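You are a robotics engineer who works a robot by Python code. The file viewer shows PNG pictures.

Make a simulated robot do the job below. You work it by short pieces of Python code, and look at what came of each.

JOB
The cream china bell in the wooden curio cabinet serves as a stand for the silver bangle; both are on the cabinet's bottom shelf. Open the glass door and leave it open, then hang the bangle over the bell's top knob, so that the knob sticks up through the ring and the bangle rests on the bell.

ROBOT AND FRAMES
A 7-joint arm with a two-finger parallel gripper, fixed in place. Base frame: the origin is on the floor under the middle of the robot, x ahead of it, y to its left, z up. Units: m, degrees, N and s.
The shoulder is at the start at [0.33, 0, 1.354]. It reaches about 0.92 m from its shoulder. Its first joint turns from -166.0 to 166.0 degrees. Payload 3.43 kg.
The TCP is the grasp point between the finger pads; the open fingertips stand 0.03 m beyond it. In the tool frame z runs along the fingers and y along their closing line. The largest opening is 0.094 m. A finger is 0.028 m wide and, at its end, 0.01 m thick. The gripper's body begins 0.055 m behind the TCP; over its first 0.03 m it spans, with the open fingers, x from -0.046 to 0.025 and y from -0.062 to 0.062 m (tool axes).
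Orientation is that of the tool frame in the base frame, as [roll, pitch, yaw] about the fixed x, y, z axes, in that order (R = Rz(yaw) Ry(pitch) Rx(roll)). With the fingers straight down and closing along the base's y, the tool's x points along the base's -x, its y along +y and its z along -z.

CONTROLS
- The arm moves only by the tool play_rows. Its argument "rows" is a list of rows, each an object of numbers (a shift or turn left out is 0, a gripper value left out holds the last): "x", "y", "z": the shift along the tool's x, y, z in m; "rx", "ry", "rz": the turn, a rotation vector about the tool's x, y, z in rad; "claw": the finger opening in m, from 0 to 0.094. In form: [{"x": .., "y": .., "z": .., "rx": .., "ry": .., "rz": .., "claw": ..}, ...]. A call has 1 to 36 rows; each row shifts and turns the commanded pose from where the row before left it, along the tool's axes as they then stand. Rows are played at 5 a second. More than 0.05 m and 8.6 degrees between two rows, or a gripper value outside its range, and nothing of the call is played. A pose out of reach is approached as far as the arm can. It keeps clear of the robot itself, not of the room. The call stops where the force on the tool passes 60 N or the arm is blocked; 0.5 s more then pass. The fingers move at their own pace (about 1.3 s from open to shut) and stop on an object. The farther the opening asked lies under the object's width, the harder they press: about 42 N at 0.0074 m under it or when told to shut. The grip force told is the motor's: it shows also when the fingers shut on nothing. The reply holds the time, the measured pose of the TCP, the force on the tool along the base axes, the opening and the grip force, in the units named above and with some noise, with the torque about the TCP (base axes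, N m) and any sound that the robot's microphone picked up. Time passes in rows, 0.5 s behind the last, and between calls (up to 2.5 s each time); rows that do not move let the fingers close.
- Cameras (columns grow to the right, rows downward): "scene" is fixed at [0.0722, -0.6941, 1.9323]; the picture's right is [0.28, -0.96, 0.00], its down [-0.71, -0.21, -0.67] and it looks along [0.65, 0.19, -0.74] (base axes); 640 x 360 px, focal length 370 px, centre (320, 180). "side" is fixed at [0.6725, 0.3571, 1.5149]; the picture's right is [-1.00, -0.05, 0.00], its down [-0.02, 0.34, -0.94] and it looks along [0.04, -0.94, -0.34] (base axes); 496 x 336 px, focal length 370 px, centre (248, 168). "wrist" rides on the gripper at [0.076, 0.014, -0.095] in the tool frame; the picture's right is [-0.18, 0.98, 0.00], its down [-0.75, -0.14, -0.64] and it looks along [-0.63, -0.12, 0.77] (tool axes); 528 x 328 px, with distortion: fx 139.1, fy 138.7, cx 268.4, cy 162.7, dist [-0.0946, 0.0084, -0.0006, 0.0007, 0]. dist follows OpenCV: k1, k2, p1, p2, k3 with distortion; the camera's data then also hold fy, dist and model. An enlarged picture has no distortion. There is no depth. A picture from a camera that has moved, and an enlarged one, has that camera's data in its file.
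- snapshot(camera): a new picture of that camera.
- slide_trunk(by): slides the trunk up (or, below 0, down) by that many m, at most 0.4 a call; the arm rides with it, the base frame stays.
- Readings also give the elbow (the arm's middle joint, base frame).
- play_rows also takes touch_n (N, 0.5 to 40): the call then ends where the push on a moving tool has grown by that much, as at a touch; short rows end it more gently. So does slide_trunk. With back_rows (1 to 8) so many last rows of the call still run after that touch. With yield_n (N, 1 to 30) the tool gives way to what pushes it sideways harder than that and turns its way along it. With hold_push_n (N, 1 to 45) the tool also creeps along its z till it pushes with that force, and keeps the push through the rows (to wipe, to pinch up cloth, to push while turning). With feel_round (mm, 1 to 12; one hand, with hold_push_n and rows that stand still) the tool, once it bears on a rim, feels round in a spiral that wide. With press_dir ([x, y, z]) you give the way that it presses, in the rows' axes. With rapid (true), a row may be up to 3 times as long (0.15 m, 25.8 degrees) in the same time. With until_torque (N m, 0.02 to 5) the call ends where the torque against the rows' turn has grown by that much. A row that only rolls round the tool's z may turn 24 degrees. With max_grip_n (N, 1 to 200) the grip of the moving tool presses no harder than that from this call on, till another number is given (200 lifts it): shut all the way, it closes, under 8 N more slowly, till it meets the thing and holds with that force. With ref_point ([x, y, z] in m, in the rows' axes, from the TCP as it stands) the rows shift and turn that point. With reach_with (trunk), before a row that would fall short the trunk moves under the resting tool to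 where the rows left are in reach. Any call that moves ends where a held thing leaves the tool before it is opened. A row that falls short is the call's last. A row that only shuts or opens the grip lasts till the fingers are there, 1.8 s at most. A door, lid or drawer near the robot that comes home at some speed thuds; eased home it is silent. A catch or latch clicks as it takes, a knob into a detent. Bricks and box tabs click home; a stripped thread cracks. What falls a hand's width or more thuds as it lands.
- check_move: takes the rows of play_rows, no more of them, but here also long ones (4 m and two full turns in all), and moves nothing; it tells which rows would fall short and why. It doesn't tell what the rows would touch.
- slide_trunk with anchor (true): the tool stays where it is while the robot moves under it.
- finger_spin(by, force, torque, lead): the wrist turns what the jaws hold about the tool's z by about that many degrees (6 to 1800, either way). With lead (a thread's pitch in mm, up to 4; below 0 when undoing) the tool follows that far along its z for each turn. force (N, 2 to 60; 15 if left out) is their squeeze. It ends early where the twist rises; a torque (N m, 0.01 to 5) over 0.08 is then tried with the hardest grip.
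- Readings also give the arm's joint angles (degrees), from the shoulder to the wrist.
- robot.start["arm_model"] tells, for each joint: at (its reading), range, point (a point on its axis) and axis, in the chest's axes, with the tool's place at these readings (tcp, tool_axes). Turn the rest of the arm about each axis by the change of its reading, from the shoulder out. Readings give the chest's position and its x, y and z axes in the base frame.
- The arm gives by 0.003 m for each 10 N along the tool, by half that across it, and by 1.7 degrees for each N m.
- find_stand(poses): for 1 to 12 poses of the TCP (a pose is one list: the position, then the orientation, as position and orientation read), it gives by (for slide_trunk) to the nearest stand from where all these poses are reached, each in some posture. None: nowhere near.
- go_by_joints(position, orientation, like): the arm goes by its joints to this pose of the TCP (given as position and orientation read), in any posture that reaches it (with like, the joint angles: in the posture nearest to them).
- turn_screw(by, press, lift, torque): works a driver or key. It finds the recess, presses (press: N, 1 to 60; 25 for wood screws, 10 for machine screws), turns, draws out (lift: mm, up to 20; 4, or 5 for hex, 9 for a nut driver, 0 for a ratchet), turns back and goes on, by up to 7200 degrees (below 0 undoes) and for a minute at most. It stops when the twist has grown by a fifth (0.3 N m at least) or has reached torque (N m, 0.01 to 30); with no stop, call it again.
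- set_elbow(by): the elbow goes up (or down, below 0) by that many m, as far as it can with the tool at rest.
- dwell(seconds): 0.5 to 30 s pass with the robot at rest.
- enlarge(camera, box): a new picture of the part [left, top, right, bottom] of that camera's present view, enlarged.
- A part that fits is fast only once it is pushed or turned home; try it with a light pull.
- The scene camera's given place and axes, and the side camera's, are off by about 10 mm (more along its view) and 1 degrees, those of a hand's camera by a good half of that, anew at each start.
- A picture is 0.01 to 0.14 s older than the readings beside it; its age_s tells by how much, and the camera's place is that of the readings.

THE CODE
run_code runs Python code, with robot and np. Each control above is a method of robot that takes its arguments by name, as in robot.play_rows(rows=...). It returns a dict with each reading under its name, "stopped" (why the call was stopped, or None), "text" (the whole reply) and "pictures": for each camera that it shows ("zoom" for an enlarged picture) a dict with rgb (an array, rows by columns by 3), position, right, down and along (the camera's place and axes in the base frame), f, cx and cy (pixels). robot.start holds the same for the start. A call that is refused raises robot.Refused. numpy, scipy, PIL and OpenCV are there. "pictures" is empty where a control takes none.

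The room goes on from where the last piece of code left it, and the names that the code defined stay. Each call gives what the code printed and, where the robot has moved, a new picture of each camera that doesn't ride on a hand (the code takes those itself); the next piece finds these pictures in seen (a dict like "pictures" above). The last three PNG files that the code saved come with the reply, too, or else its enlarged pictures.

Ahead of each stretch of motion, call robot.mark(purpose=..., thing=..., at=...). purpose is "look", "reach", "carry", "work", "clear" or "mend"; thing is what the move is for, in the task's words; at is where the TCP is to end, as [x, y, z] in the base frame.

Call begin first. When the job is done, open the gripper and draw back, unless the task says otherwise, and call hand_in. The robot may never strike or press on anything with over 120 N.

Request:
begin()

```text
The code runs in /workdir/runs/start0.
t: 0.0
position: [0.2779, -0.3833, 1.3989]
orientation: [180.0, 0.1, -179.9]
wrist_force: [-0.4, 0.4, 0.4]
wrist_torque: [0.0, -0.01, 0.0]
finger_gap: 0.094
finger_force: 0.0
joint angles: [36.7, 115.7, 60.6, 121.0, 52.6, 99.0, 12.4]
elbow: [0.5716, -0.2206, 1.5297]
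trunk travel left (down, up): [-0.549, 0.061]
chest position: [0.3304, -0.0006, 1.353]
chest axes: [[1.0, -0.0002, -0.0001], [0.0002, 1.0, 0.0001], [0.0001, -0.0001, 1.0]]
at 0 s; pictures: scene, side
```

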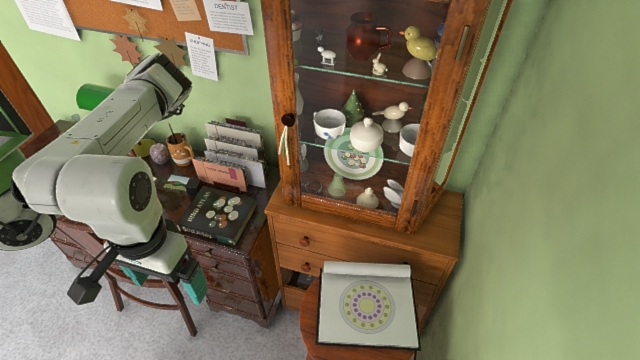

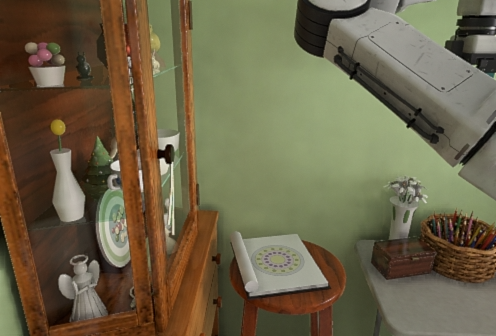

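```python
from PIL import Image
import json
print(robot.start.keys())
print(robot.start['arm_model'])
for k,v in robot.start['pictures'].items():
    print(k,{a:b for a,b in v.items() if a!='rgb'})
def sv(p,name):
    Image.fromarray(np.asarray(p['rgb']).astype(np.uint8)).save(name)
z1=robot.enlarge(camera='scene',box=[250,80,460,250])['pictures']['zoom']
z2=robot.enlarge(camera='side',box=[0,120,240,336])['pictures']['zoom']
w0=robot.snapshot(camera='wrist')['pictures']['wrist']
sv(z1,'z1.png');sv(z2,'z2.png');sv(w0,'w0.png')
for p in (z1,z2,w0): print(p['rgb'].shape,{a:b for a,b in p.items() if a!='rgb'})
```

```text
dict_keys(['stopped', 'text', 't', 'position', 'orientation', 'wrist_force', 'wrist_torque', 'finger_gap', 'finger_force', 'joint angles', 'elbow', 'trunk travel left (down, up)', 'chest position', 'chest axes', 'pictures', 'arm_model'])
{'at': [36.7, 115.71, 60.56, 120.95, 52.6, 99.0, 12.44], 'range': [[-164.0, 164.0], [-66.0, 124.0], [-147.0, 147.0], [2.0, 147.0], [-164.0, 164.0], [-115.0, 115.0], [-172.0, 172.0]], 'point': [[-0.0002, 0.0001, 0.1003], [-0.0002, 0.0001, 0.0003], [0.0802, -0.0598, 0.0486], [0.2419, -0.2211, 0.1779], [0.1502, -0.2718, 0.2169], [-0.0517, -0.3825, 0.2519], [-0.0517, -0.3825, 0.1819]], 'axis': [[0.0001, -0.0001, -1.0], [-0.5976, -0.8018, 0.0], [0.7223, -0.5384, 0.434], [0.0093, -0.6199, -0.7846], [-0.9645, -0.2126, 0.1565], [0.2152, -0.9766, 0.0001], [0.0, -0.0001, -1.0]], 'slides': [False, False, False, False, False, False, False], 'tcp': [-0.0517, -0.3825, 0.0469], 'tool_axes': [[-1.0, 0.0001, 0.0], [0.0001, 1.0, -0.0001], [0.0, -0.0001, -1.0]]}
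scene {'position': array([ 0.0722, -0.6941,  1.9323]), 'right': array([ 0.2802, -0.9599,  0.    ]), 'down': array([-0.709 , -0.207 , -0.6742]), 'along': array([ 0.6472,  0.1889, -0.7386]), 'f': 369.5, 'cx': 320.0, 'cy': 180.0, 'age_s': 0.03}
wrist {'position': array([ 0.2023, -0.3679,  1.4941]), 'right': array([1.845e-01, 9.829e-01, 8.000e-04]), 'down': array([ 0.7534, -0.1419,  0.6421]), 'along': array([ 0.6312, -0.1179, -0.7667]), 'f': 139.1, 'cx': 268.4, 'cy': 162.7, 'fy': 138.7, 'dist': array([-0.0946,  0.0084, -0.0006,  0.0007,  0.    ]), 'model': 'radial', 'age_s': 0.022}
side {'position': array([0.6725, 0.3571, 1.5149]), 'right': array([-0.9989, -0.0479,  0.    ]), 'down': array([-0.0164,  0.3416, -0.9397]), 'along': array([ 0.045 , -0.9386, -0.3419]), 'f': 369.5, 'cx': 248.0, 'cy': 168.0, 'age_s': 0.047}
(360, 640, 3) {'position': array([ 0.0722, -0.6941,  1.9323]), 'right': array([ 0.2802, -0.9599,  0.    ]), 'down': array([-0.709 , -0.207 , -0.6742]), 'along': array([ 0.6472,  0.1889, -0.7386]), 'f': 782.4, 'cx': 245.9, 'cy': 211.8, 'age_s': 0.03}
(336, 496, 3) {'position': array([0.6725, 0.3571, 1.5149]), 'right': array([-0.9989, -0.0479,  0.    ]), 'down': array([-0.0164,  0.3416, -0.9397]), 'along': array([ 0.045 , -0.9386, -0.3419]), 'f': 574.7, 'cx': 385.8, 'cy': 74.7, 'age_s': 0.047}
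(328, 528, 3) {'position': array([ 0.2023, -0.3679,  1.4941]), 'right': array([1.845e-01, 9.829e-01, 8.000e-04]), 'down': array([ 0.7534, -0.1419,  0.6421]), 'along': array([ 0.6312, -0.1179, -0.7667]), 'f': 139.1, 'cx': 268.4, 'cy': 162.7, 'fy': 138.7, 'dist': array([-0.0946,  0.0084, -0.0006,  0.0007,  0.    ]), 'model': 'radial', 'age_s': 0.022}
at 0 s; pictures: z1.png, z2.png, w0.png
```

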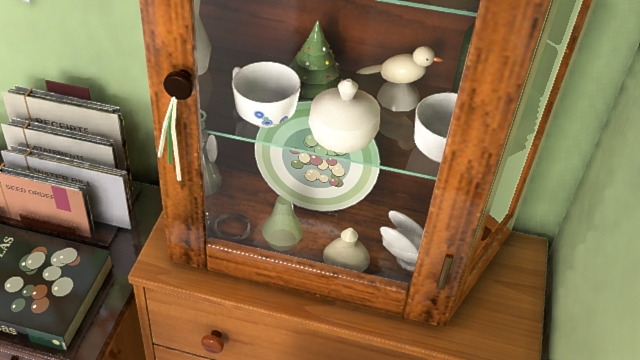

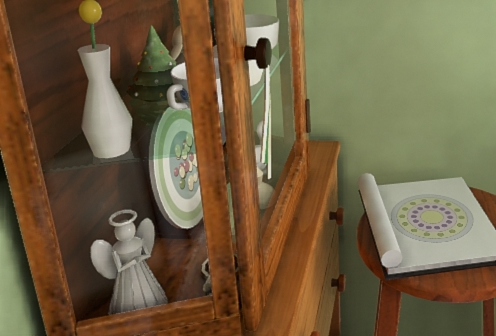

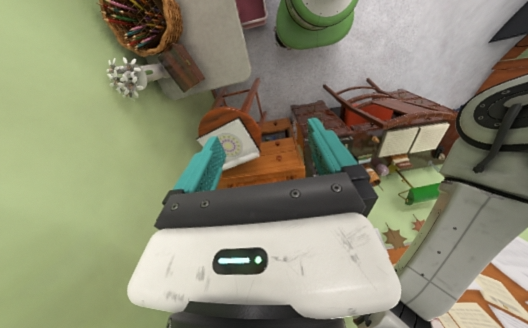

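```python
def zoom(cam,box,name,scale=2):
    p=robot.enlarge(camera=cam,box=box)['pictures']['zoom']
    im=Image.fromarray(np.asarray(p['rgb']).astype(np.uint8))
    im=im.resize((im.width*scale,im.height*scale),Image.LANCZOS); im.save(name)
    q=dict(p); q['f']=p['f']*scale; q['cx']=p['cx']*scale; q['cy']=p['cy']*scale; q['rgb']=np.array(im)
    print(name,q['f'],q['cx'],q['cy'])
    return q
a1=zoom('scene',[290,160,410,228],'a1.png')
a2=zoom('scene',[250,100,350,170],'a2.png')
a3=zoom('side',[120,120,220,190],'a3.png')
```

```text
a1.png 3912.0 322.4 211.8
a2.png 3800.4 845.8 822.8
a3.png 3547.0 1244.8 460.8
at 0 s; pictures: a1.png, a2.png, a3.png
```

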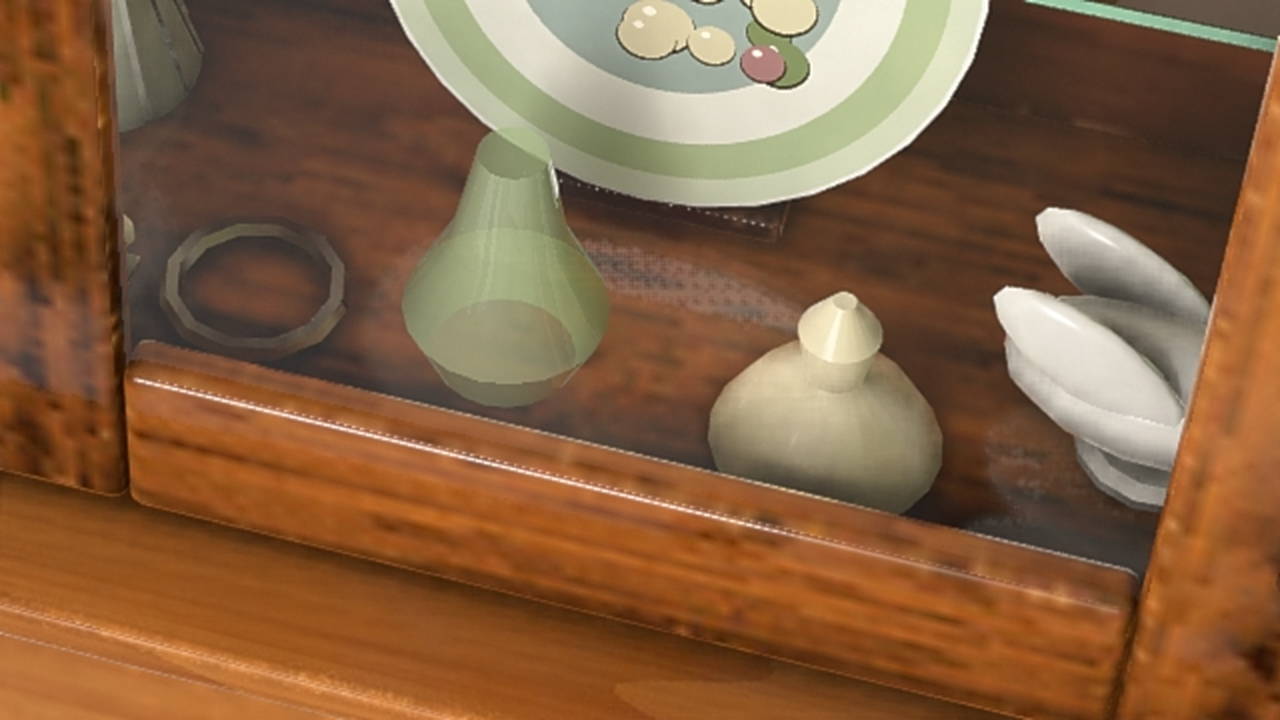

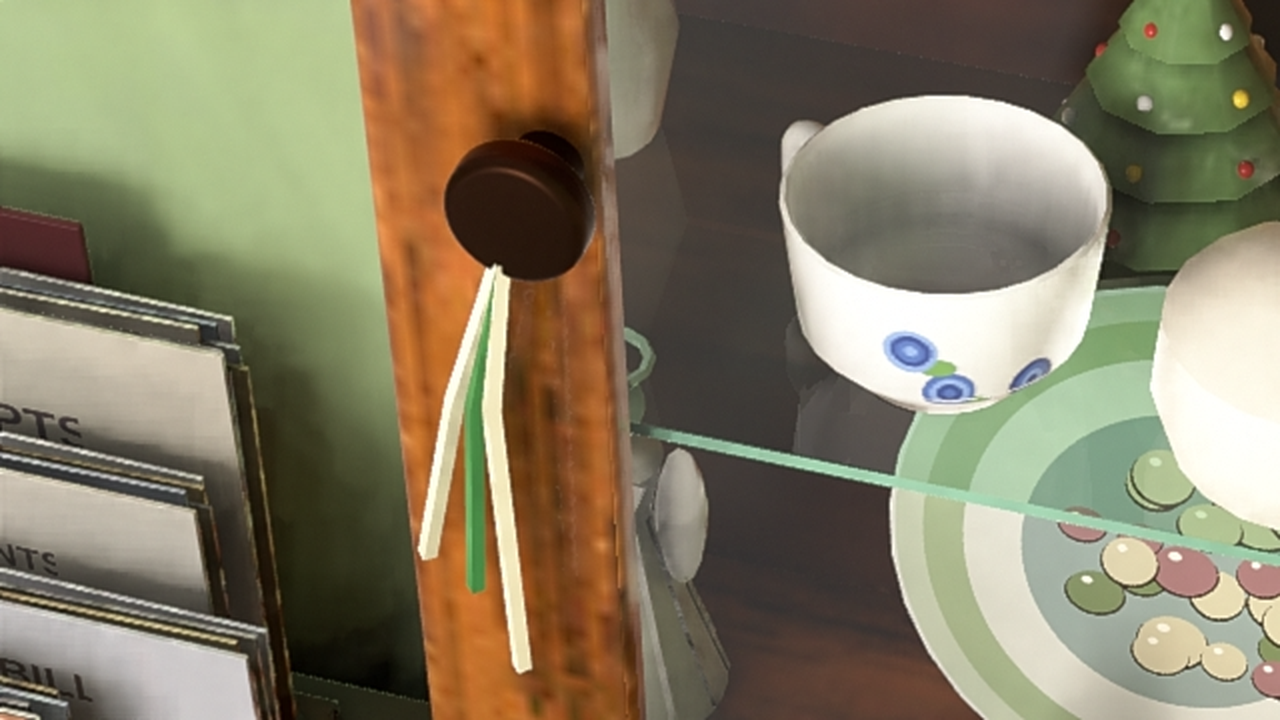

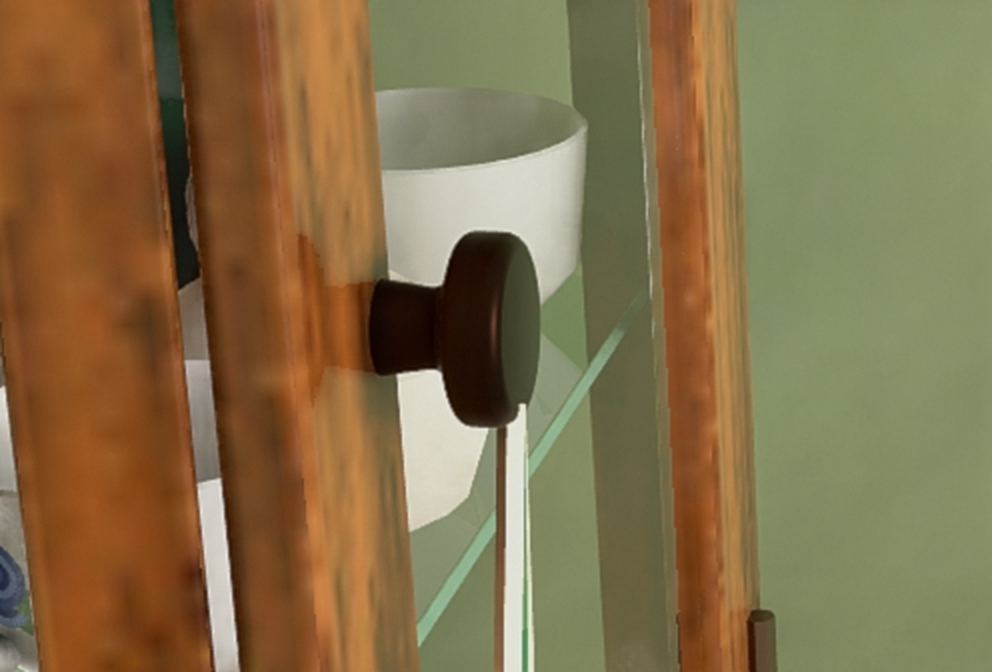

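```python
import cv2
def ray(p,u,v):
    if 'dist' in p and p.get('dist') is not None:
        K=np.array([[p['f'],0,p['cx']],[0,p.get('fy',p['f']),p['cy']],[0,0,1.]])
        x,y=cv2.undistortPointsIter(np.array([[[u,v]]],float),K,np.array(p['dist'],float),None,None,(3,100,1e-9))[0,0]
    else:
        x=(u-p['cx'])/p['f'];y=(v-p['cy'])/p['f']
    d=x*np.array(p['right'])+y*np.array(p['down'])+np.array(p['along'])
    return np.array(p['position']),d/np.linalg.norm(d)
def tri(*rs):
    A=np.zeros((3,3));b=np.zeros(3)
    for o,d in rs:
        M=np.eye(3)-np.outer(d,d);A+=M;b+=M@o
    X=np.linalg.solve(A,b)
    return X,[np.linalg.norm(np.cross(X-o,d)) for o,d in rs]
def onpl(r,ax,val):
    o,d=r;return o+d*(val-o[ax])/d[ax]
def proj(p,X):
    d=np.array(X)-p['position'];x=d@p['right']/(d@p['along']);y=d@p['down']/(d@p['along'])
    if p.get('dist') is not None:
        k1,k2,p1,p2,k3=p['dist'];r=x*x+y*y;s=1+k1*r+k2*r*r
        x,y=x*s+2*p1*x*y+p2*(r+2*x*x),y*s+p1*(r+2*y*y)+2*p2*x*y
    return np.array([p['cx']+p['f']*x,p['cy']+p.get('fy',p['f'])*y])
np.set_printoptions(precision=4,suppress=True)
print('knob face',tri(ray(a2,516,224),ray(a3,522,328)))
b1=zoom('side',[120,160,260,336],'b1.png')
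b2=zoom('scene',[380,0,540,260],'b2.png')
b3=zoom('side',[100,0,240,100],'b3.png')
```

```text
knob face (array([ 0.8584, -0.3715,  1.2695]), [np.float64(0.010611246358191233), np.float64(0.01061124635819143)])
b1.png 1410.8 717.4 30.6
b2.png 1023.2 393.8 498.4
b3.png 2482.8 1020.2 1129.0
at 0 s; pictures: b1.png, b2.png, b3.png
```

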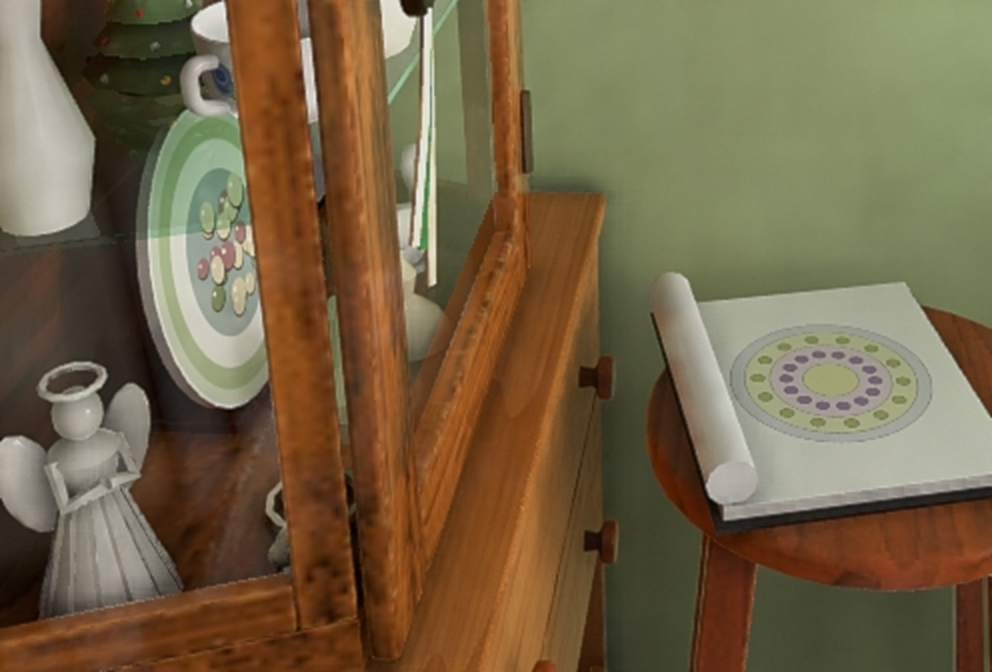

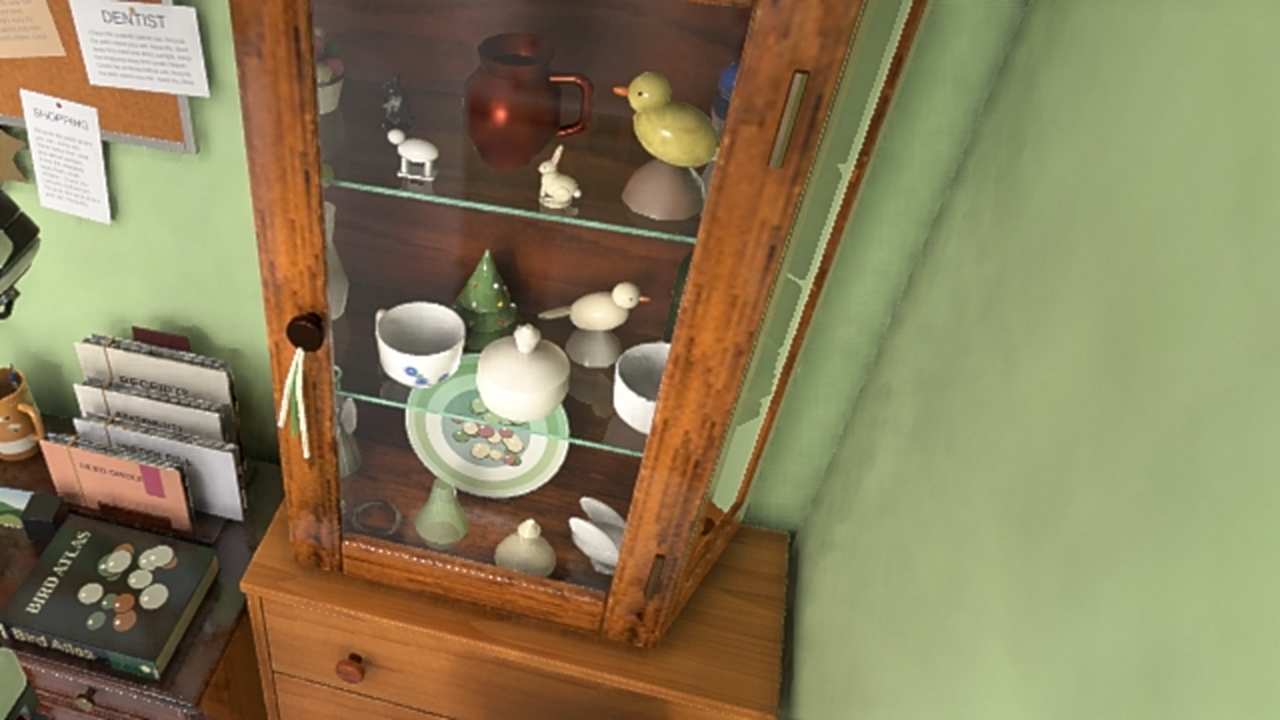

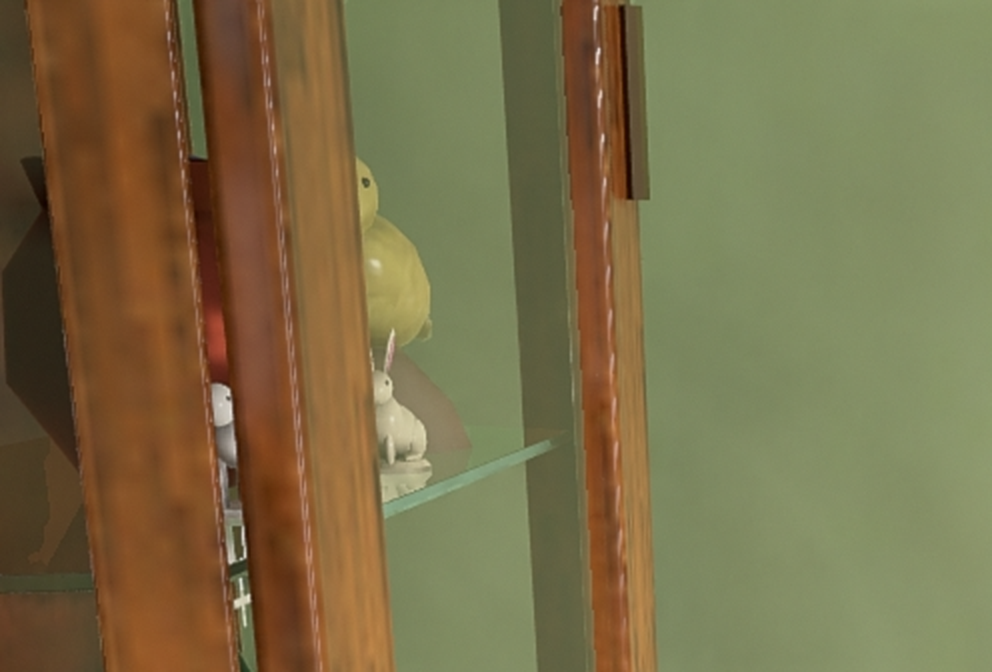

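```python
pts={
'hingeU top':((b2,802,71),(b3,630,7)),
'hingeU bot':((b2,775,167),(b3,638,199)),
'hingeL top':((b2,662,556),(b1,526,90)),
'hingeL bot':((b2,650,597),(b1,528,172)),
'door BL':((b2,296,566),(b1,402,657)),
'chest FR':((b2,779,718),(b1,604,195)),
'drawer knob?':((b2,349,670),(b1,545,668)),
'tassel end':((a2,523,670),(b1,432,286)),
'rail R top':((a1,1135,580),(b1,511,234)),
'rail L top':((a1,133,370),(b1,419,500)),
'rabbit ear':((b2,561,147),(b3,392,329)),
'duck eye':((b2,641,95),(b3,366,182)),
}
for k,(A,B) in pts.items():
    X,e=tri(ray(*A),ray(*B));print(k,X,round(e[0],4))
s0=robot.start['pictures']['scene'];d0=robot.start['pictures']['side']
for k,A,B in [('book c1',(319,343),(329,286)),('book c2',(419,347),(298,234)),('roll near',(324,266),(252,285)),('roll far',(409,269),(236,234))]:
    X,e=tri(ray(s0,*A),ray(d0,*B));print(k,X,round(e[0],4))
c1=zoom('side',[40,230,200,336],'c1.png')
c2=zoom('scene',[0,40,280,330],'c2.png')
c3=zoom('side',[248,0,496,336],'c3.png')
```

```text
hingeU top [ 0.8862 -0.7751  1.5914] 0.0108
hingeU bot [ 0.8857 -0.7766  1.5149] 0.0124
hingeL top [ 0.8847 -0.7836  1.0294] 0.0159
hingeL bot [ 0.8865 -0.7848  0.9491] 0.0159
door BL [ 0.8902 -0.3224  0.8394] 0.0146
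chest FR [ 0.8414 -0.9701  0.833 ] 0.0184
drawer knob? [ 0.8178 -0.4214  0.7354] 0.0181
tassel end [ 0.8661 -0.3603  1.0828] 0.0117
rail R top [ 0.8971 -0.7344  0.9157] 0.0122
rail L top [ 0.8951 -0.3906  0.9067] 0.0103
rabbit ear [ 0.9466 -0.5973  1.4702] 0.01
duck eye [ 0.9689 -0.6578  1.5196] 0.0124
book c1 [ 0.4564 -0.5884  0.7843] 0.0148
book c2 [ 0.5275 -0.8769  0.794 ] 0.0166
roll near [ 0.6914 -0.5354  0.8187] 0.0145
roll far [ 0.7592 -0.812   0.8242] 0.0159
c1.png 2290.8 1289.6 -369.6
c2.png 917.4 794.4 347.6
c3.png 739.0 496.0 336.0
at 0 s; pictures: c1.png, c2.png, c3.png
```

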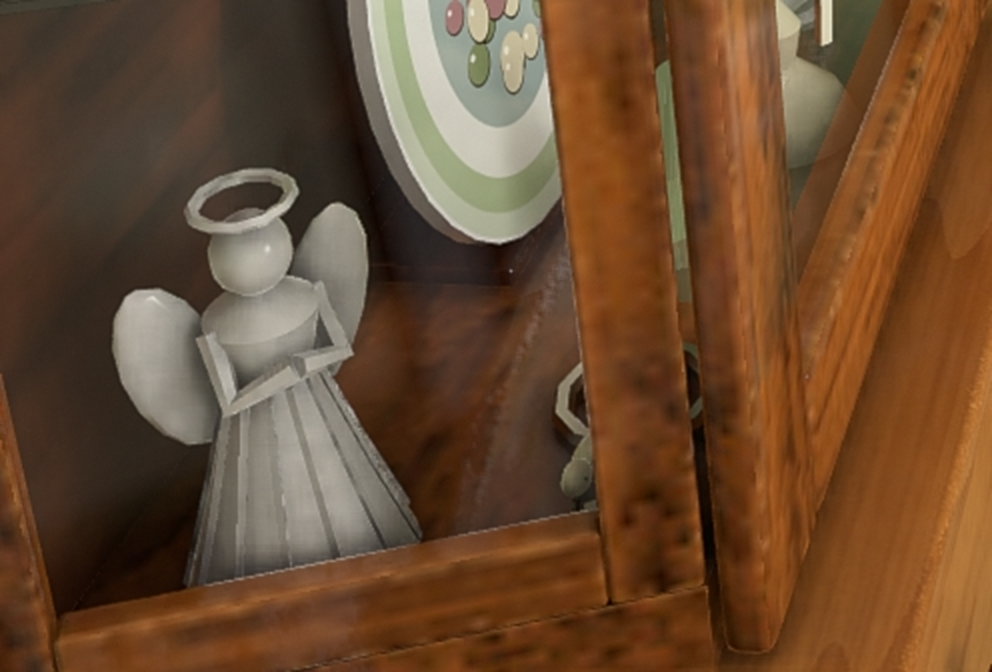

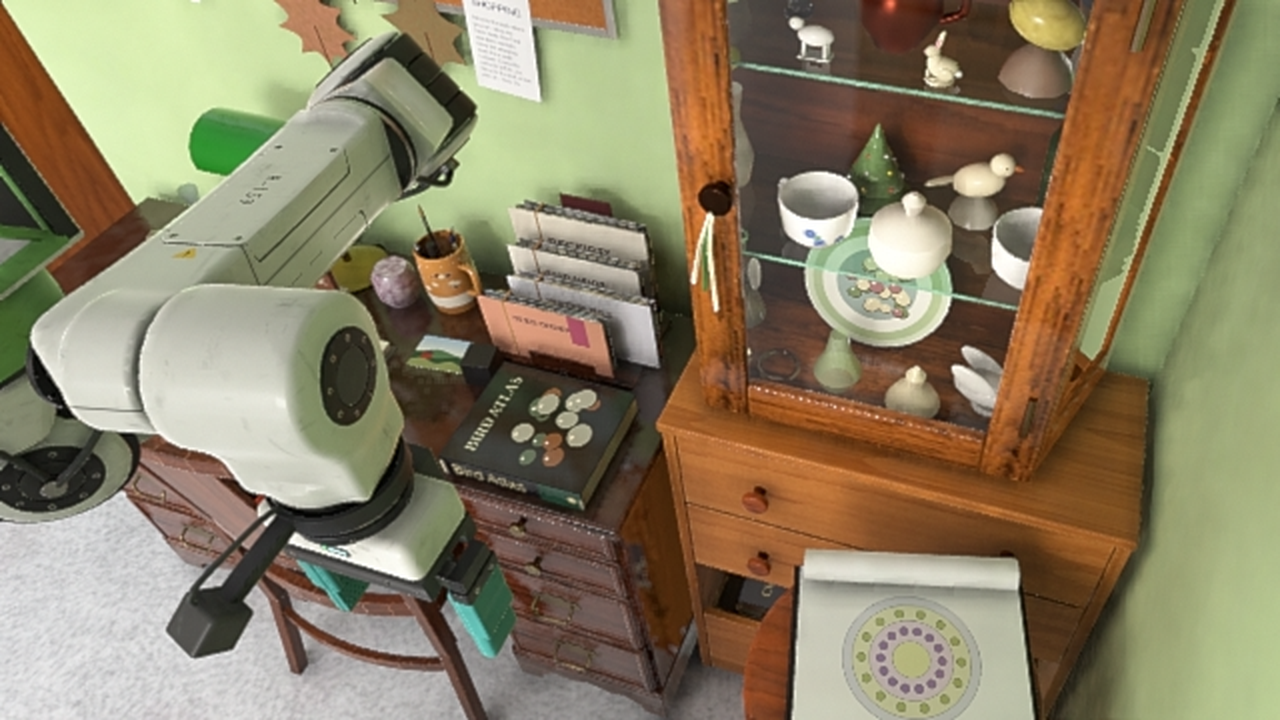

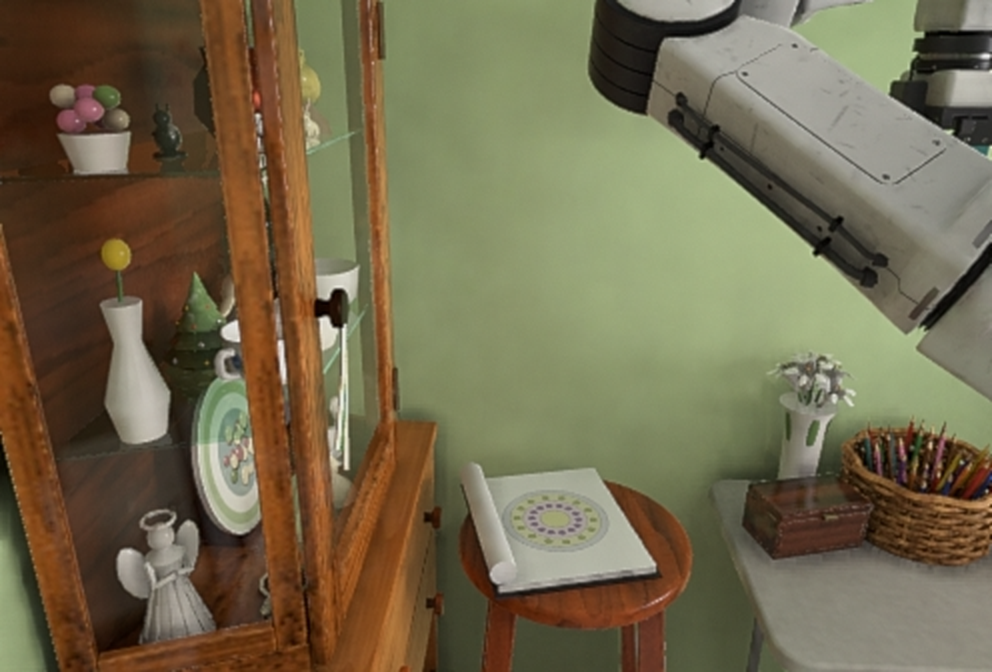

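```python
from scipy.spatial.transform import Rotation as Rot, Slerp
def RM(rpy): return Rot.from_euler('xyz',rpy,degrees=True).as_matrix()
def RPY(R): return Rot.from_matrix(R).as_euler('xyz',degrees=True)
def Rz(a): return Rot.from_euler('z',a,degrees=True).as_matrix()
def mkrows(p0,R0,poses,claws=None):
    rows=[];p=np.array(p0);R=R0
    for i,(q,Q) in enumerate(poses):
        d=R.T@(np.array(q)-p);w=Rot.from_matrix(R.T@Q).as_rotvec()
        r=dict(x=float(d[0]),y=float(d[1]),z=float(d[2]),rx=float(w[0]),ry=float(w[1]),rz=float(w[2]))
        if claws is not None and claws[i] is not None: r['claw']=float(claws[i])
        rows.append(r);p=np.array(q);R=Q
    return rows
def Rknob(yaw):
    z=np.array([np.cos(np.radians(yaw)),np.sin(np.radians(yaw)),0]);y=np.array([0,0,-1.]);return np.c_[np.cross(y,z),y,z]
def Rdown(yaw,pitch,up=True):
    a,b=np.radians([yaw,pitch]);z=np.array([np.cos(a)*np.cos(b),np.sin(a)*np.cos(b),-np.sin(b)])
    y=np.array([np.sin(a),-np.cos(a),0])*(1 if up else -1);return np.c_[np.cross(y,z),y,z]
P=np.array(robot.start['position']);R=RM(robot.start['orientation'])
H=np.array([0.885,-0.78,1.27]);K=np.array([0.864,-0.371,1.27])
poses=[(K+[0,0.09,0],Rknob(-88)),(K,Rknob(-88))]+[(H+Rz(t)@(K-H),Rknob(-88+t)) for t in (10,20,30,40,50,60,70,75,78,80,82,85,90)]
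print(robot.check_move(rows=mkrows(P,R,poses))['text'])
# shelf things
for nm,uv,z in [('ring c',(254,287),0.87),('vase base',(503,353),0.867),('bell top',(845,300),0.96)]:
    print(nm,onpl(ray(a1,*uv),2,z))
print('bell neck',tri(ray(a1,834,372),ray(c1,777,58)))
print('ring',tri(ray(a1,254,287),ray(c1,634,395)))
print('halo',tri(ray(a2,612,358),ray(c1,242,200)))
print('vase top',tri(ray(a1,513,152),ray(c1,676,66)))
```

```text
would fall short: row 1, 2, 3, 4, 5, 6, 7, 8, 9, 10, 11, 12, 13, 14, 15 (row 1: joint 4 at its end (1 is at the shoulder); short by 0.413 m and 61.0 degrees; no clear posture reaches the last pose from here; with reach_with the robot looks for a place from which the rows are in reach)
ring c [ 0.9608 -0.409   0.87  ]
vase base [ 0.9582 -0.5026  0.867 ]
bell top [ 0.9347 -0.6219  0.96  ]
bell neck (array([ 0.9619, -0.623 ,  0.9162]), [np.float64(0.016429575691746648), np.float64(0.016429575691746405)])
ring (array([ 0.9705, -0.4123,  0.8816]), [np.float64(0.015149928207709122), np.float64(0.015149928207709247)])
halo (array([ 1.0686, -0.3186,  1.0374]), [np.float64(0.012832770764657673), np.float64(0.0128327707646579)])
vase top (array([ 0.9709, -0.5045,  0.9818]), [np.float64(0.016346212092446428), np.float64(0.016346212092446796)])
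at 0 s; pictures: scene, side
```

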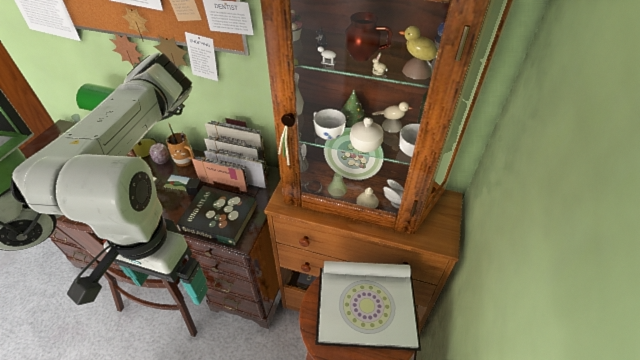

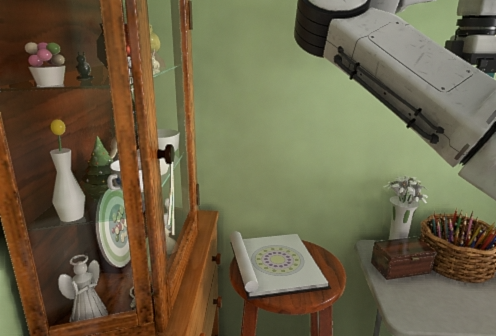

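```python
from scipy.optimize import least_squares
am=robot.start['arm_model'];q0=np.array(am['at']);rng=np.array(am['range'])
PT=np.array(am['point']);AX=np.array(am['axis']);AX/=np.linalg.norm(AX,axis=1)[:,None]
def fk(q,cz=1.353,full=False):
    Rr=np.eye(3);t=np.zeros(3);pts=[];c=np.array([0.3304,-0.0006,cz]);Ts=[]
    for i in range(7):
        pts.append(Rr@PT[i]+t+c)
        Ri=Rot.from_rotvec(AX[i]*np.radians(q[i]-q0[i])).as_matrix()
        t=t+Rr@(PT[i]-Ri@PT[i]);Rr=Rr@Ri
    p=Rr@np.array(am['tcp'])+t+c;Q=Rr@np.array(am['tool_axes']).T
    return (p,Q,np.array(pts)) if full else (p,Q)
def ik(p,Q,qs,cz=1.353,w=1e-5):
    def f(q):
        a,B=fk(q,cz);return np.r_[a-p,0.2*Rot.from_matrix(Q.T@B).as_rotvec(),w*(q-qs)]
    s=least_squares(f,np.clip(qs,rng[:,0]+.1,rng[:,1]-.1),bounds=(rng[:,0],rng[:,1]))
    return s.x,np.linalg.norm(s.fun[:6])
def ss(t): t=np.clip(t,0,1);return t*t*(3-2*t)
def bez(cs,t):
    cs=[np.array(c,float) for c in cs]
    while len(cs)>1: cs=[a+(b-a)*t for a,b in zip(cs[:-1],cs[1:])]
    return cs[0]
def slerp(A,B,t): return A@Rot.from_rotvec(Rot.from_matrix(A.T@B).as_rotvec()*t).as_matrix()
R1=Rknob(-84);P1=np.array([0.835,-0.265,1.272])
N=24
way=[(bez([P,[0.5,-0.44,1.38],[0.72,-0.26,1.28],P1],ss((i+1)/N)),slerp(R,R1,ss(((i+1)/N-0.12)/0.88))) for i in range(N)]
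rest=[(K,Rknob(-86))]+[(H+Rz(t)@(K-H),Rknob(-86+t)) for t in (10,20,30,40,50,60,70,75,78,80,83)]
q=q0.copy()
for p,Q in way+rest:
    q,e=ik(p,Q,q);print(p,q.round(0),round(e,4),fk(q,full=True)[2][3])
print(robot.check_move(rows=mkrows(P,R,way+rest))['text'])
```

```text
[ 0.2813 -0.3841  1.3986] [ 36. 116.  61. 121.  53.  99.  13.] 0.0 [ 0.5737 -0.2211  1.5298]
[ 0.291  -0.3864  1.3977] [ 35. 115.  61. 121.  53. 100.  14.] 0.0 [ 0.5794 -0.2173  1.5264]
[ 0.3065 -0.3893  1.396 ] [ 34. 114.  60. 121.  54. 100.  16.] 0.0 [ 0.5883 -0.2111  1.521 ]
[ 0.3272 -0.3922  1.3934] [ 31. 113.  60. 121.  55. 101.  18.] 0.0 [ 0.6007 -0.2009  1.5137]
[ 0.3524 -0.394   1.3897] [ 28. 111.  60. 123.  58. 101.  20.] 0.0 [ 0.6165 -0.186   1.504 ]
[ 0.3815 -0.3942  1.3848] [ 23. 109.  59. 125.  61. 101.  23.] 0.0 [ 0.6346 -0.1659  1.4913]
[ 0.4137 -0.3919  1.3785] [ 18. 106.  58. 128.  65. 100.  26.] 0.0 [ 0.6539 -0.1405  1.4745]
[ 0.4484 -0.387   1.3709] [ 13. 102.  57. 131.  70.  99.  30.] 0.0 [ 0.6726 -0.1098  1.4528]
[ 0.4848 -0.3794  1.3621] [  7.  98.  57. 134.  76.  98.  34.] 0.0 [ 0.6886 -0.0741  1.4256]
[ 0.5222 -0.3693  1.3524] [  0.  93.  57. 137.  82.  96.  40.] 0.0 [ 0.6995 -0.0347  1.3925]
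[ 0.5597 -0.3571  1.342 ] [ -6.  87.  57. 140.  89.  93.  46.] 0.0 [0.7031 0.0061 1.3542]
[ 0.5966 -0.3435  1.3314] [-12.  81.  58. 141.  95.  90.  53.] 0.0 [0.698  0.045  1.3121]
[ 0.6323 -0.3294  1.3209] [-18.  74.  59. 141. 100.  86.  61.] 0.0 [0.6848 0.0785 1.269 ]
[ 0.6661 -0.3154  1.3109] [-23.  67.  60. 140. 103.  82.  69.] 0.0 [0.6656 0.1038 1.2279]
[ 0.6976 -0.3025  1.3017] [-27.  61.  60. 138. 105.  78.  77.] 0.0 [0.6441 0.1199 1.1919]
[ 0.7262 -0.2911  1.2938] [-29.  56.  59. 135. 105.  73.  85.] 0.0 [0.6237 0.128  1.1624]
[ 0.7517 -0.2817  1.2871] [-31.  52.  59. 132. 103.  69.  92.] 0.0 [0.6066 0.13   1.1396]
[ 0.7738 -0.2746  1.2818] [-32.  49.  57. 129. 101.  65.  99.] 0.0 [0.5937 0.1282 1.1229]
[ 0.7925 -0.2697  1.2779] [-32.  46.  56. 125.  99.  62. 105.] 0.0 [0.5847 0.1242 1.1109]
[ 0.8078 -0.2668  1.2752] [-32.  44.  55. 122.  96.  59. 110.] 0.0 [0.579  0.1193 1.1027]
[ 0.8196 -0.2653  1.2735] [-31.  43.  53. 120.  93.  57. 114.] 0.0 [0.5757 0.1144 1.0972]
[ 0.8281 -0.2649  1.2726] [-31.  42.  52. 118.  91.  55. 117.] 0.0 [0.574  0.1104 1.0937]
[ 0.8332 -0.2649  1.2721] [-30.  42.  51. 117.  89.  55. 119.] 0.0 [0.5731 0.1075 1.0918]
[ 0.835 -0.265  1.272] [-30.  42.  51. 116.  89.  54. 120.] 0.0 [0.5729 0.1065 1.0912]
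[ 0.864 -0.371  1.27 ] [-15.  49.  51. 103.  91.  46. 122.] 0.0 [0.6215 0.0474 1.1254]
[ 0.7933 -0.3809  1.27  ] [-11.  34.  50. 121. 126.  49. 100.] 0.0 [0.5572 0.0129 1.0577]
[ 0.7254 -0.4028  1.27  ] [  1.  23.  50. 131. 159.  53.  85.] 0.0 [ 0.4993 -0.0314  1.0223]
[ 0.6623 -0.4363  1.27  ] [114.  63. -85. 135. 164.  73. 159.] 0.0228 [ 0.2264 -0.3196  1.1905]
[ 0.606  -0.4802  1.27  ] [130.  73. -92. 132. 164.  48. 172.] 0.0324 [ 0.132  -0.2975  1.2457]
[ 0.5582 -0.5332  1.27  ] [138.  72. -89. 120. 164.  18. 172.] 0.0418 [ 0.0927 -0.2649  1.2403]
[ 0.5203 -0.5937  1.27  ] [137.  72. -84. 102. 164. -11. 172.] 0.0483 [ 0.0961 -0.2699  1.2452]
[ 0.4935 -0.6598  1.27  ] [127.  75. -78.  73. 164. -41. 172.] 0.0481 [ 0.1419 -0.3108  1.2674]
[ 0.4845 -0.6944  1.27  ] [116.  79. -74.  47. 164. -62. 172.] 0.0426 [ 0.2041 -0.3465  1.2944]
[ 0.4806 -0.7155  1.27  ] [ 95.  87. -72.   2. 164. -87. 172.] 0.0226 [ 0.3303 -0.3734  1.3459]
[ 0.4786 -0.7297  1.27  ] [ 96.  87. -72.   2. 164. -86. 172.] 0.0232 [ 0.3301 -0.3734  1.3471]
[ 0.4765 -0.751   1.27  ] [ 97.  87. -73.   5. 164. -83. 172.] 0.0373 [ 0.3227 -0.3733  1.346 ]
would fall short: row 28, 29, 30, 31, 32, 33, 34, 35, 36 (row 28: joint 5 at its end (1 is at the shoulder); short by 0.055 m and 8.0 degrees; no clear posture reaches the last pose from here; it does with the tool turned by [0.0, 0.0, -30.0] degrees about the base axes; with reach_with the robot looks for a place from which the rows are in reach)
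at 0 s; pictures: scene, side
```

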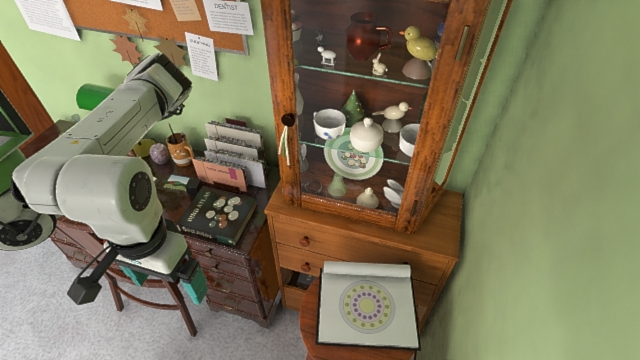

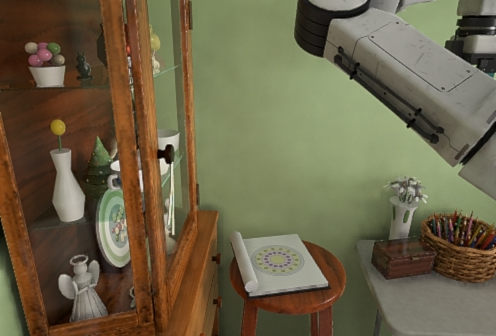

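```python
rs=np.random.RandomState(0)
def sols(p,Q,cz=1.353,n=40):
    out=[]
    for i in range(n):
        q,e=ik(p,Q,rs.uniform(rng[:,0],rng[:,1]),cz,w=1e-6)
        if e<1e-3 and all(np.abs(q-o).max()>25 for o in out): out.append(q)
    return out
for flip in (False,True):
    F=np.diag([-1,-1,1.]) if flip else np.eye(3)
    print('flip',flip)
    for q in sols(K,Rknob(-86)@F,n=30):
        qs=q.copy();ok=0;e0=fk(q,full=True)[2][3]
        for t in range(5,80,5):
            q2,e=ik(H+Rz(t)@(K-H),Rknob(-86+t)@F,q)
            if e>1e-3 or np.abs(q2-q).max()>45:break
            ok=t;q=q2
        print(qs.round(0),e0.round(2),ok,q.round(0),fk(q,full=True)[2][3].round(2))
print('ring')
for q in sols(np.array([0.95,-0.405,0.90]),Rdown(-15,45),cz=1.1,n=25): print(q.round(0),fk(q,1.1,True)[2][3])
```

```text
flip False
[ -2.  43.  31.  78. -96. -58. -30.] [ 0.61 -0.01  1.11] 75 [  78.   60.   30.   67.   65.  -98. -150.] [ 0.38 -0.33  1.19]
[ 28.  41. -19.  78. -71. -80. -28.] [ 0.57 -0.12  1.1 ] 75 [  93.   55.    1.   68.   85.  -85. -146.] [ 0.31 -0.33  1.17]
[ -23.   93.   97.   86.  -20.   24. -162.] [0.69 0.11 1.37] 75 [  69.   72.   59.   63.   38. -110. -162.] [ 0.43 -0.35  1.25]
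[  56.   99. -104.   87. -164.  114. -165.] [ 0.57 -0.29  1.4 ] 20 [  80.  115. -114.  124. -164.   99. -147.] [ 0.42 -0.33  1.49]
[-26.  86. 105.  99. 135. -18.  53.] [0.68 0.13 1.32] 20 [-14.  31.  70. 130. 164.  46.  71.] [0.54 0.01 1.04]
[ -7.  43.  38. 102.  96.  55. 123.] [0.61 0.01 1.1 ] 20 [  7.  22.  42. 131. 158.  55.  88.] [ 0.49 -0.05  1.02]
[ -17.   54.   63.   79. -120.  -40.  -23.] [0.64 0.06 1.15] 75 [  75.   63.   39.   66.   57. -103. -153.] [ 0.4  -0.34  1.21]
[-142.  -44.  144.   79.  -63.  -87.  -25.] [ 0.56 -0.15  1.11] 75 [ -70.  -60.  147.   68.  110.  -68. -149.] [ 0.23 -0.32  1.19]
flip True
[ 155.  -66. -106.  102.   70.   26.  -52.] [0.66 0.11 1.21] 15 [ 162.  -35. -113.  127.  147.   43.  -99.] [0.56 0.04 1.06]
[ -26.   86.  105.   99.  135.  -18. -127.] [0.68 0.13 1.32] 20 [ -14.   31.   70.  130.  164.   46. -109.] [0.54 0.01 1.04]
[  61.   76.  -97.   88.  -11. -115. -172.] [ 0.54 -0.29  1.26] 75 [ 103.   60.  -27.   41.  -69.   75. -172.] [ 0.27 -0.33  1.2 ]
[  -7.   46.   41.   78. -102.  -53.  151.] [0.62 0.01 1.12] 75 [  77.   61.   34.   67.   62. -100.   29.] [ 0.39 -0.34  1.2 ]
[ 45.  47. -48.  80. -55. -93. 159.] [ 0.56 -0.18  1.12] 75 [109.  59. -29.  68. 106. -69.  32.] [ 0.24 -0.32  1.19]
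[-120.  -66.  112.   97.  147.  112.  -25.] [ 0.53 -0.28  1.21] 20 [-85. -61. 104. 130. 163.  93. -28.] [ 0.34 -0.33  1.18]
[  44.  116. -147.  100.   49. -101. -124.] [ 0.59 -0.23  1.49] 75 [ 105.  105. -146.   42. -118.  -72.  -22.] [ 0.25 -0.36  1.42]
[ 61.  74. -76.  95. 157. 115. -17.] [ 0.54 -0.3   1.26] 20 [ 96.  64. -78. 130. 164.  94. -25.] [ 0.33 -0.34  1.2 ]
[-23.  59.  66. 102.  80.  33. -56.] [0.64 0.09 1.17] 20 [  -9.   28.   63.  130.  162.   49. -103.] [ 0.52 -0.    1.03]
[ 17.  38.   4. 102. 107.  73. -53.] [ 0.57 -0.08  1.08] 20 [ 35.  19.  10. 132. 155.  61. -81.] [ 0.45 -0.09  1.01]
[-137.  -44.  147.  101.  121.   91.  -45.] [ 0.55 -0.18  1.11] 20 [-109.  -24.  147.  132.  154.   71.  -66.] [ 0.41 -0.17  1.03]
ring
[ 38.  49. -10.  78.  17. -82. 172.] [ 0.5756 -0.181   0.8851]
[  7.  66.  53.  70. -21. -79. 138.] [ 0.6732 -0.0707  0.9719]
[  7.  64.  70.  79. 160.  81. -61.] [ 0.6628 -0.0763  0.9495]
[  3.  90.  92.  65. -51. -63. 117.] [ 0.6984 -0.0594  1.0971]
[  57.   53.  -43.   82.   32.  -75. -172.] [ 0.5243 -0.2488  0.9009]
[  3.  97. 116.  85. 130.  58. -94.] [ 0.6978 -0.0551  1.1311]
[  39.   50.    7.   71. -164.   81.  -28.] [ 0.5655 -0.1985  0.8893]
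[ 17.  55.  26.  74.  -3. -83. 153.] [ 0.6337 -0.1116  0.9142]
[  68.  100. -118.   63.  -71.   25.    6.] [ 0.4977 -0.3304  1.1469]
[-113.  -66.  125.   64. -127.   62.   -2.] [ 0.4928 -0.3088  0.9676]
[  71.   76.  -74.   63. -114.   53.    4.] [ 0.4823 -0.3311  1.0184]
at 0 s; pictures: none, as the robot has not moved
```

```python
B=np.array([0.96,-0.623,0.92])
for pitch in (30,35,40,45,50):
    s=''
    for yaw in (-15,-20,-25,-30,-35,-40,-45,-50):
        Q=Rdown(yaw,pitch);p=B-0.025*Q[:,2]+0.008*Q[:,0]
        best=min((ik(p,Q,np.array(g,float),1.07,w=1e-7) for g in ([30,70,30,40,0,-70,160],[30,70,60,40,160,70,-60],[50,90,-110,40,-80,40,0],[30,90,100,40,-90,-50,160])),key=lambda a:a[1])
        s+=' %.3f'%best[1]
    print(pitch,s,best[0].round(0))
Q=Rdown(-35,35);p=B-0.025*Q[:,2]+0.008*Q[:,0]
for q in sols(p,Q,cz=1.07,n=30): print(q.round(0),fk(q,1.07,True)[2][3])
print(robot.find_stand(poses=[list(p)+list(RPY(Q))])['text'])
g1=zoom('scene',[60,220,230,320],'g1.png')
```

```text
30  0.004 0.000 0.000 0.000 0.000 0.000 0.000 0.000 [  57.   93. -110.   22.  -94.   29.   27.]
35  0.011 0.004 0.000 0.000 0.000 0.000 0.000 0.000 [ 35.  76.  49.  37. 146.  48. -17.]
40  0.019 0.013 0.007 0.003 0.000 0.000 0.000 0.000 [ 40.  86.  66.  20. 123.  45. -12.]
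45  0.028 0.022 0.018 0.014 0.011 0.010 0.009 0.010 [ 38.  92. 102.  23.  90.  42. -16.]
50  0.037 0.032 0.028 0.025 0.023 0.022 0.021 0.022 [ 38.  93. 101.  23.  90.  46. -15.]
[ 42.  77.  49.  29. 162.  49. -38.] [ 0.5864 -0.2654  1.0133]
[  54.   76.  -45.   36.   37.  -48. -172.] [ 0.5682 -0.2807  1.0079]
[  52.   82.    5.   11. -163.   41.  -27.] [ 0.5591 -0.2945  1.0545]
[ 38. 102. 147.  44.  96.  26. -75.] [ 0.6085 -0.2442  1.1181]
[ 34.  83.  83.  37. 140.  47. -52.] [ 0.6163 -0.2365  1.0312]
[ 42.  78.  -1.  25.   9. -48. 171.] [ 0.6054 -0.249   1.03  ]
[ 39.  85.  27.  13. -15. -42. 165.] [ 0.608  -0.2493  1.0688]
[  62.   84.  -81.   42.   61.  -39. -157.] [ 0.5372 -0.3089  1.037 ]
[  53.   89. -144.    5.  -13.   33.  -29.] [ 0.5686 -0.2849  1.0332]
[ 51.  86.  67.   2. 138.  36. -31.] [ 0.5367 -0.311   1.0617]
[ 42.  89. -33.   2.  42. -36. 169.] [ 0.618  -0.2363  1.0956]
by: None
g1.png 2660.2 1900.0 -288.0
at 0 s; pictures: scene, side, g1.png
```

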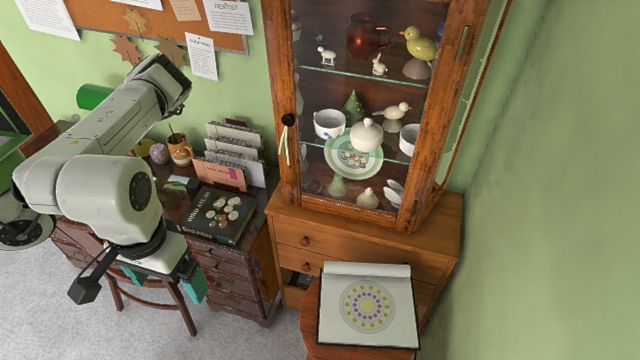

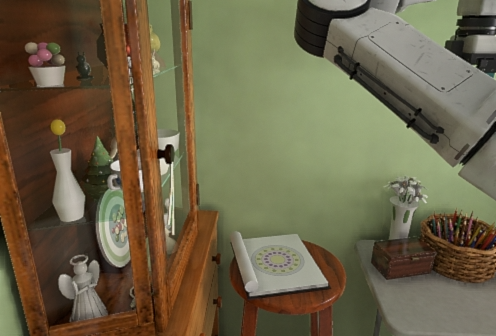

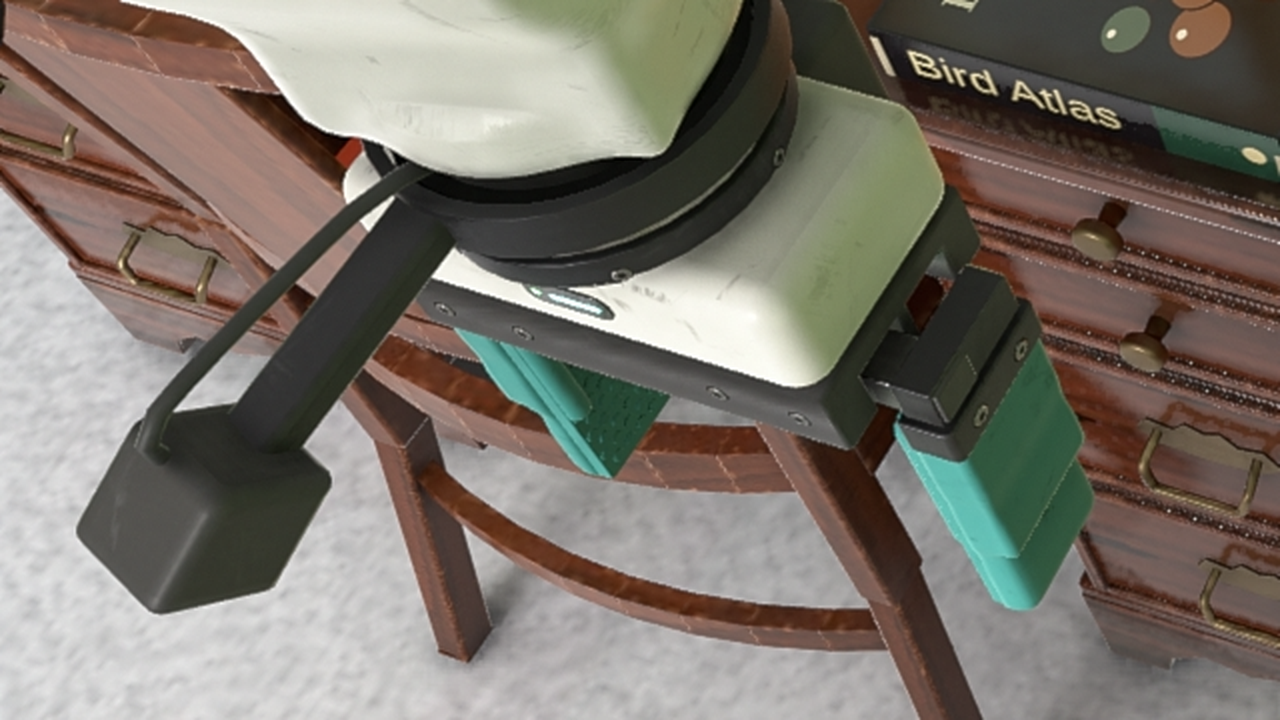

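```python
for up in (True,False):
  for pitch in (10,20,25,30,35):
    s=[]
    for yaw in (-15,-25,-35,-45):
        Q=Rdown(yaw,pitch,up);p=B-0.025*Q[:,2]+0.008*Q[:,0]*(1 if up else -1)
        s.append(robot.find_stand(poses=[list(p)+list(RPY(Q))])['text'])
    print(up,pitch,s)
Q=Rdown(-25,35);p=np.array([0.965,-0.41,0.875])-0.025*Q[:,2]+0.008*Q[:,0]
print(robot.find_stand(poses=[list(p)+list(RPY(Q))])['text'])
for t in (60,70,75,78,80,83):
    print(t,robot.find_stand(poses=[list(H+Rz(t)@(K-H))+list(RPY(Rknob(-90+t)))])['text'])
```

```text
True 10 ['by: None', 'by: -0.4', 'by: -0.3', 'by: -0.3']
True 20 ['by: None', 'by: None', 'by: -0.3', 'by: -0.3']
True 25 ['by: None', 'by: None', 'by: None', 'by: None']
True 30 ['by: None', 'by: None', 'by: None', 'by: None']
True 35 ['by: None', 'by: None', 'by: None', 'by: None']
False 10 ['by: None', 'by: -0.4', 'by: -0.3', 'by: -0.3']
False 20 ['by: None', 'by: None', 'by: -0.3', 'by: -0.3']
False 25 ['by: None', 'by: None', 'by: None', 'by: None']
False 30 ['by: None', 'by: None', 'by: None', 'by: None']
False 35 ['by: None', 'by: None', 'by: None', 'by: None']
by: -0.3
60 by: 0.0
70 by: 0.0
75 by: 0.0
78 by: 0.0
80 by: None
83 by: None
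at 0 s; pictures: scene, side
```

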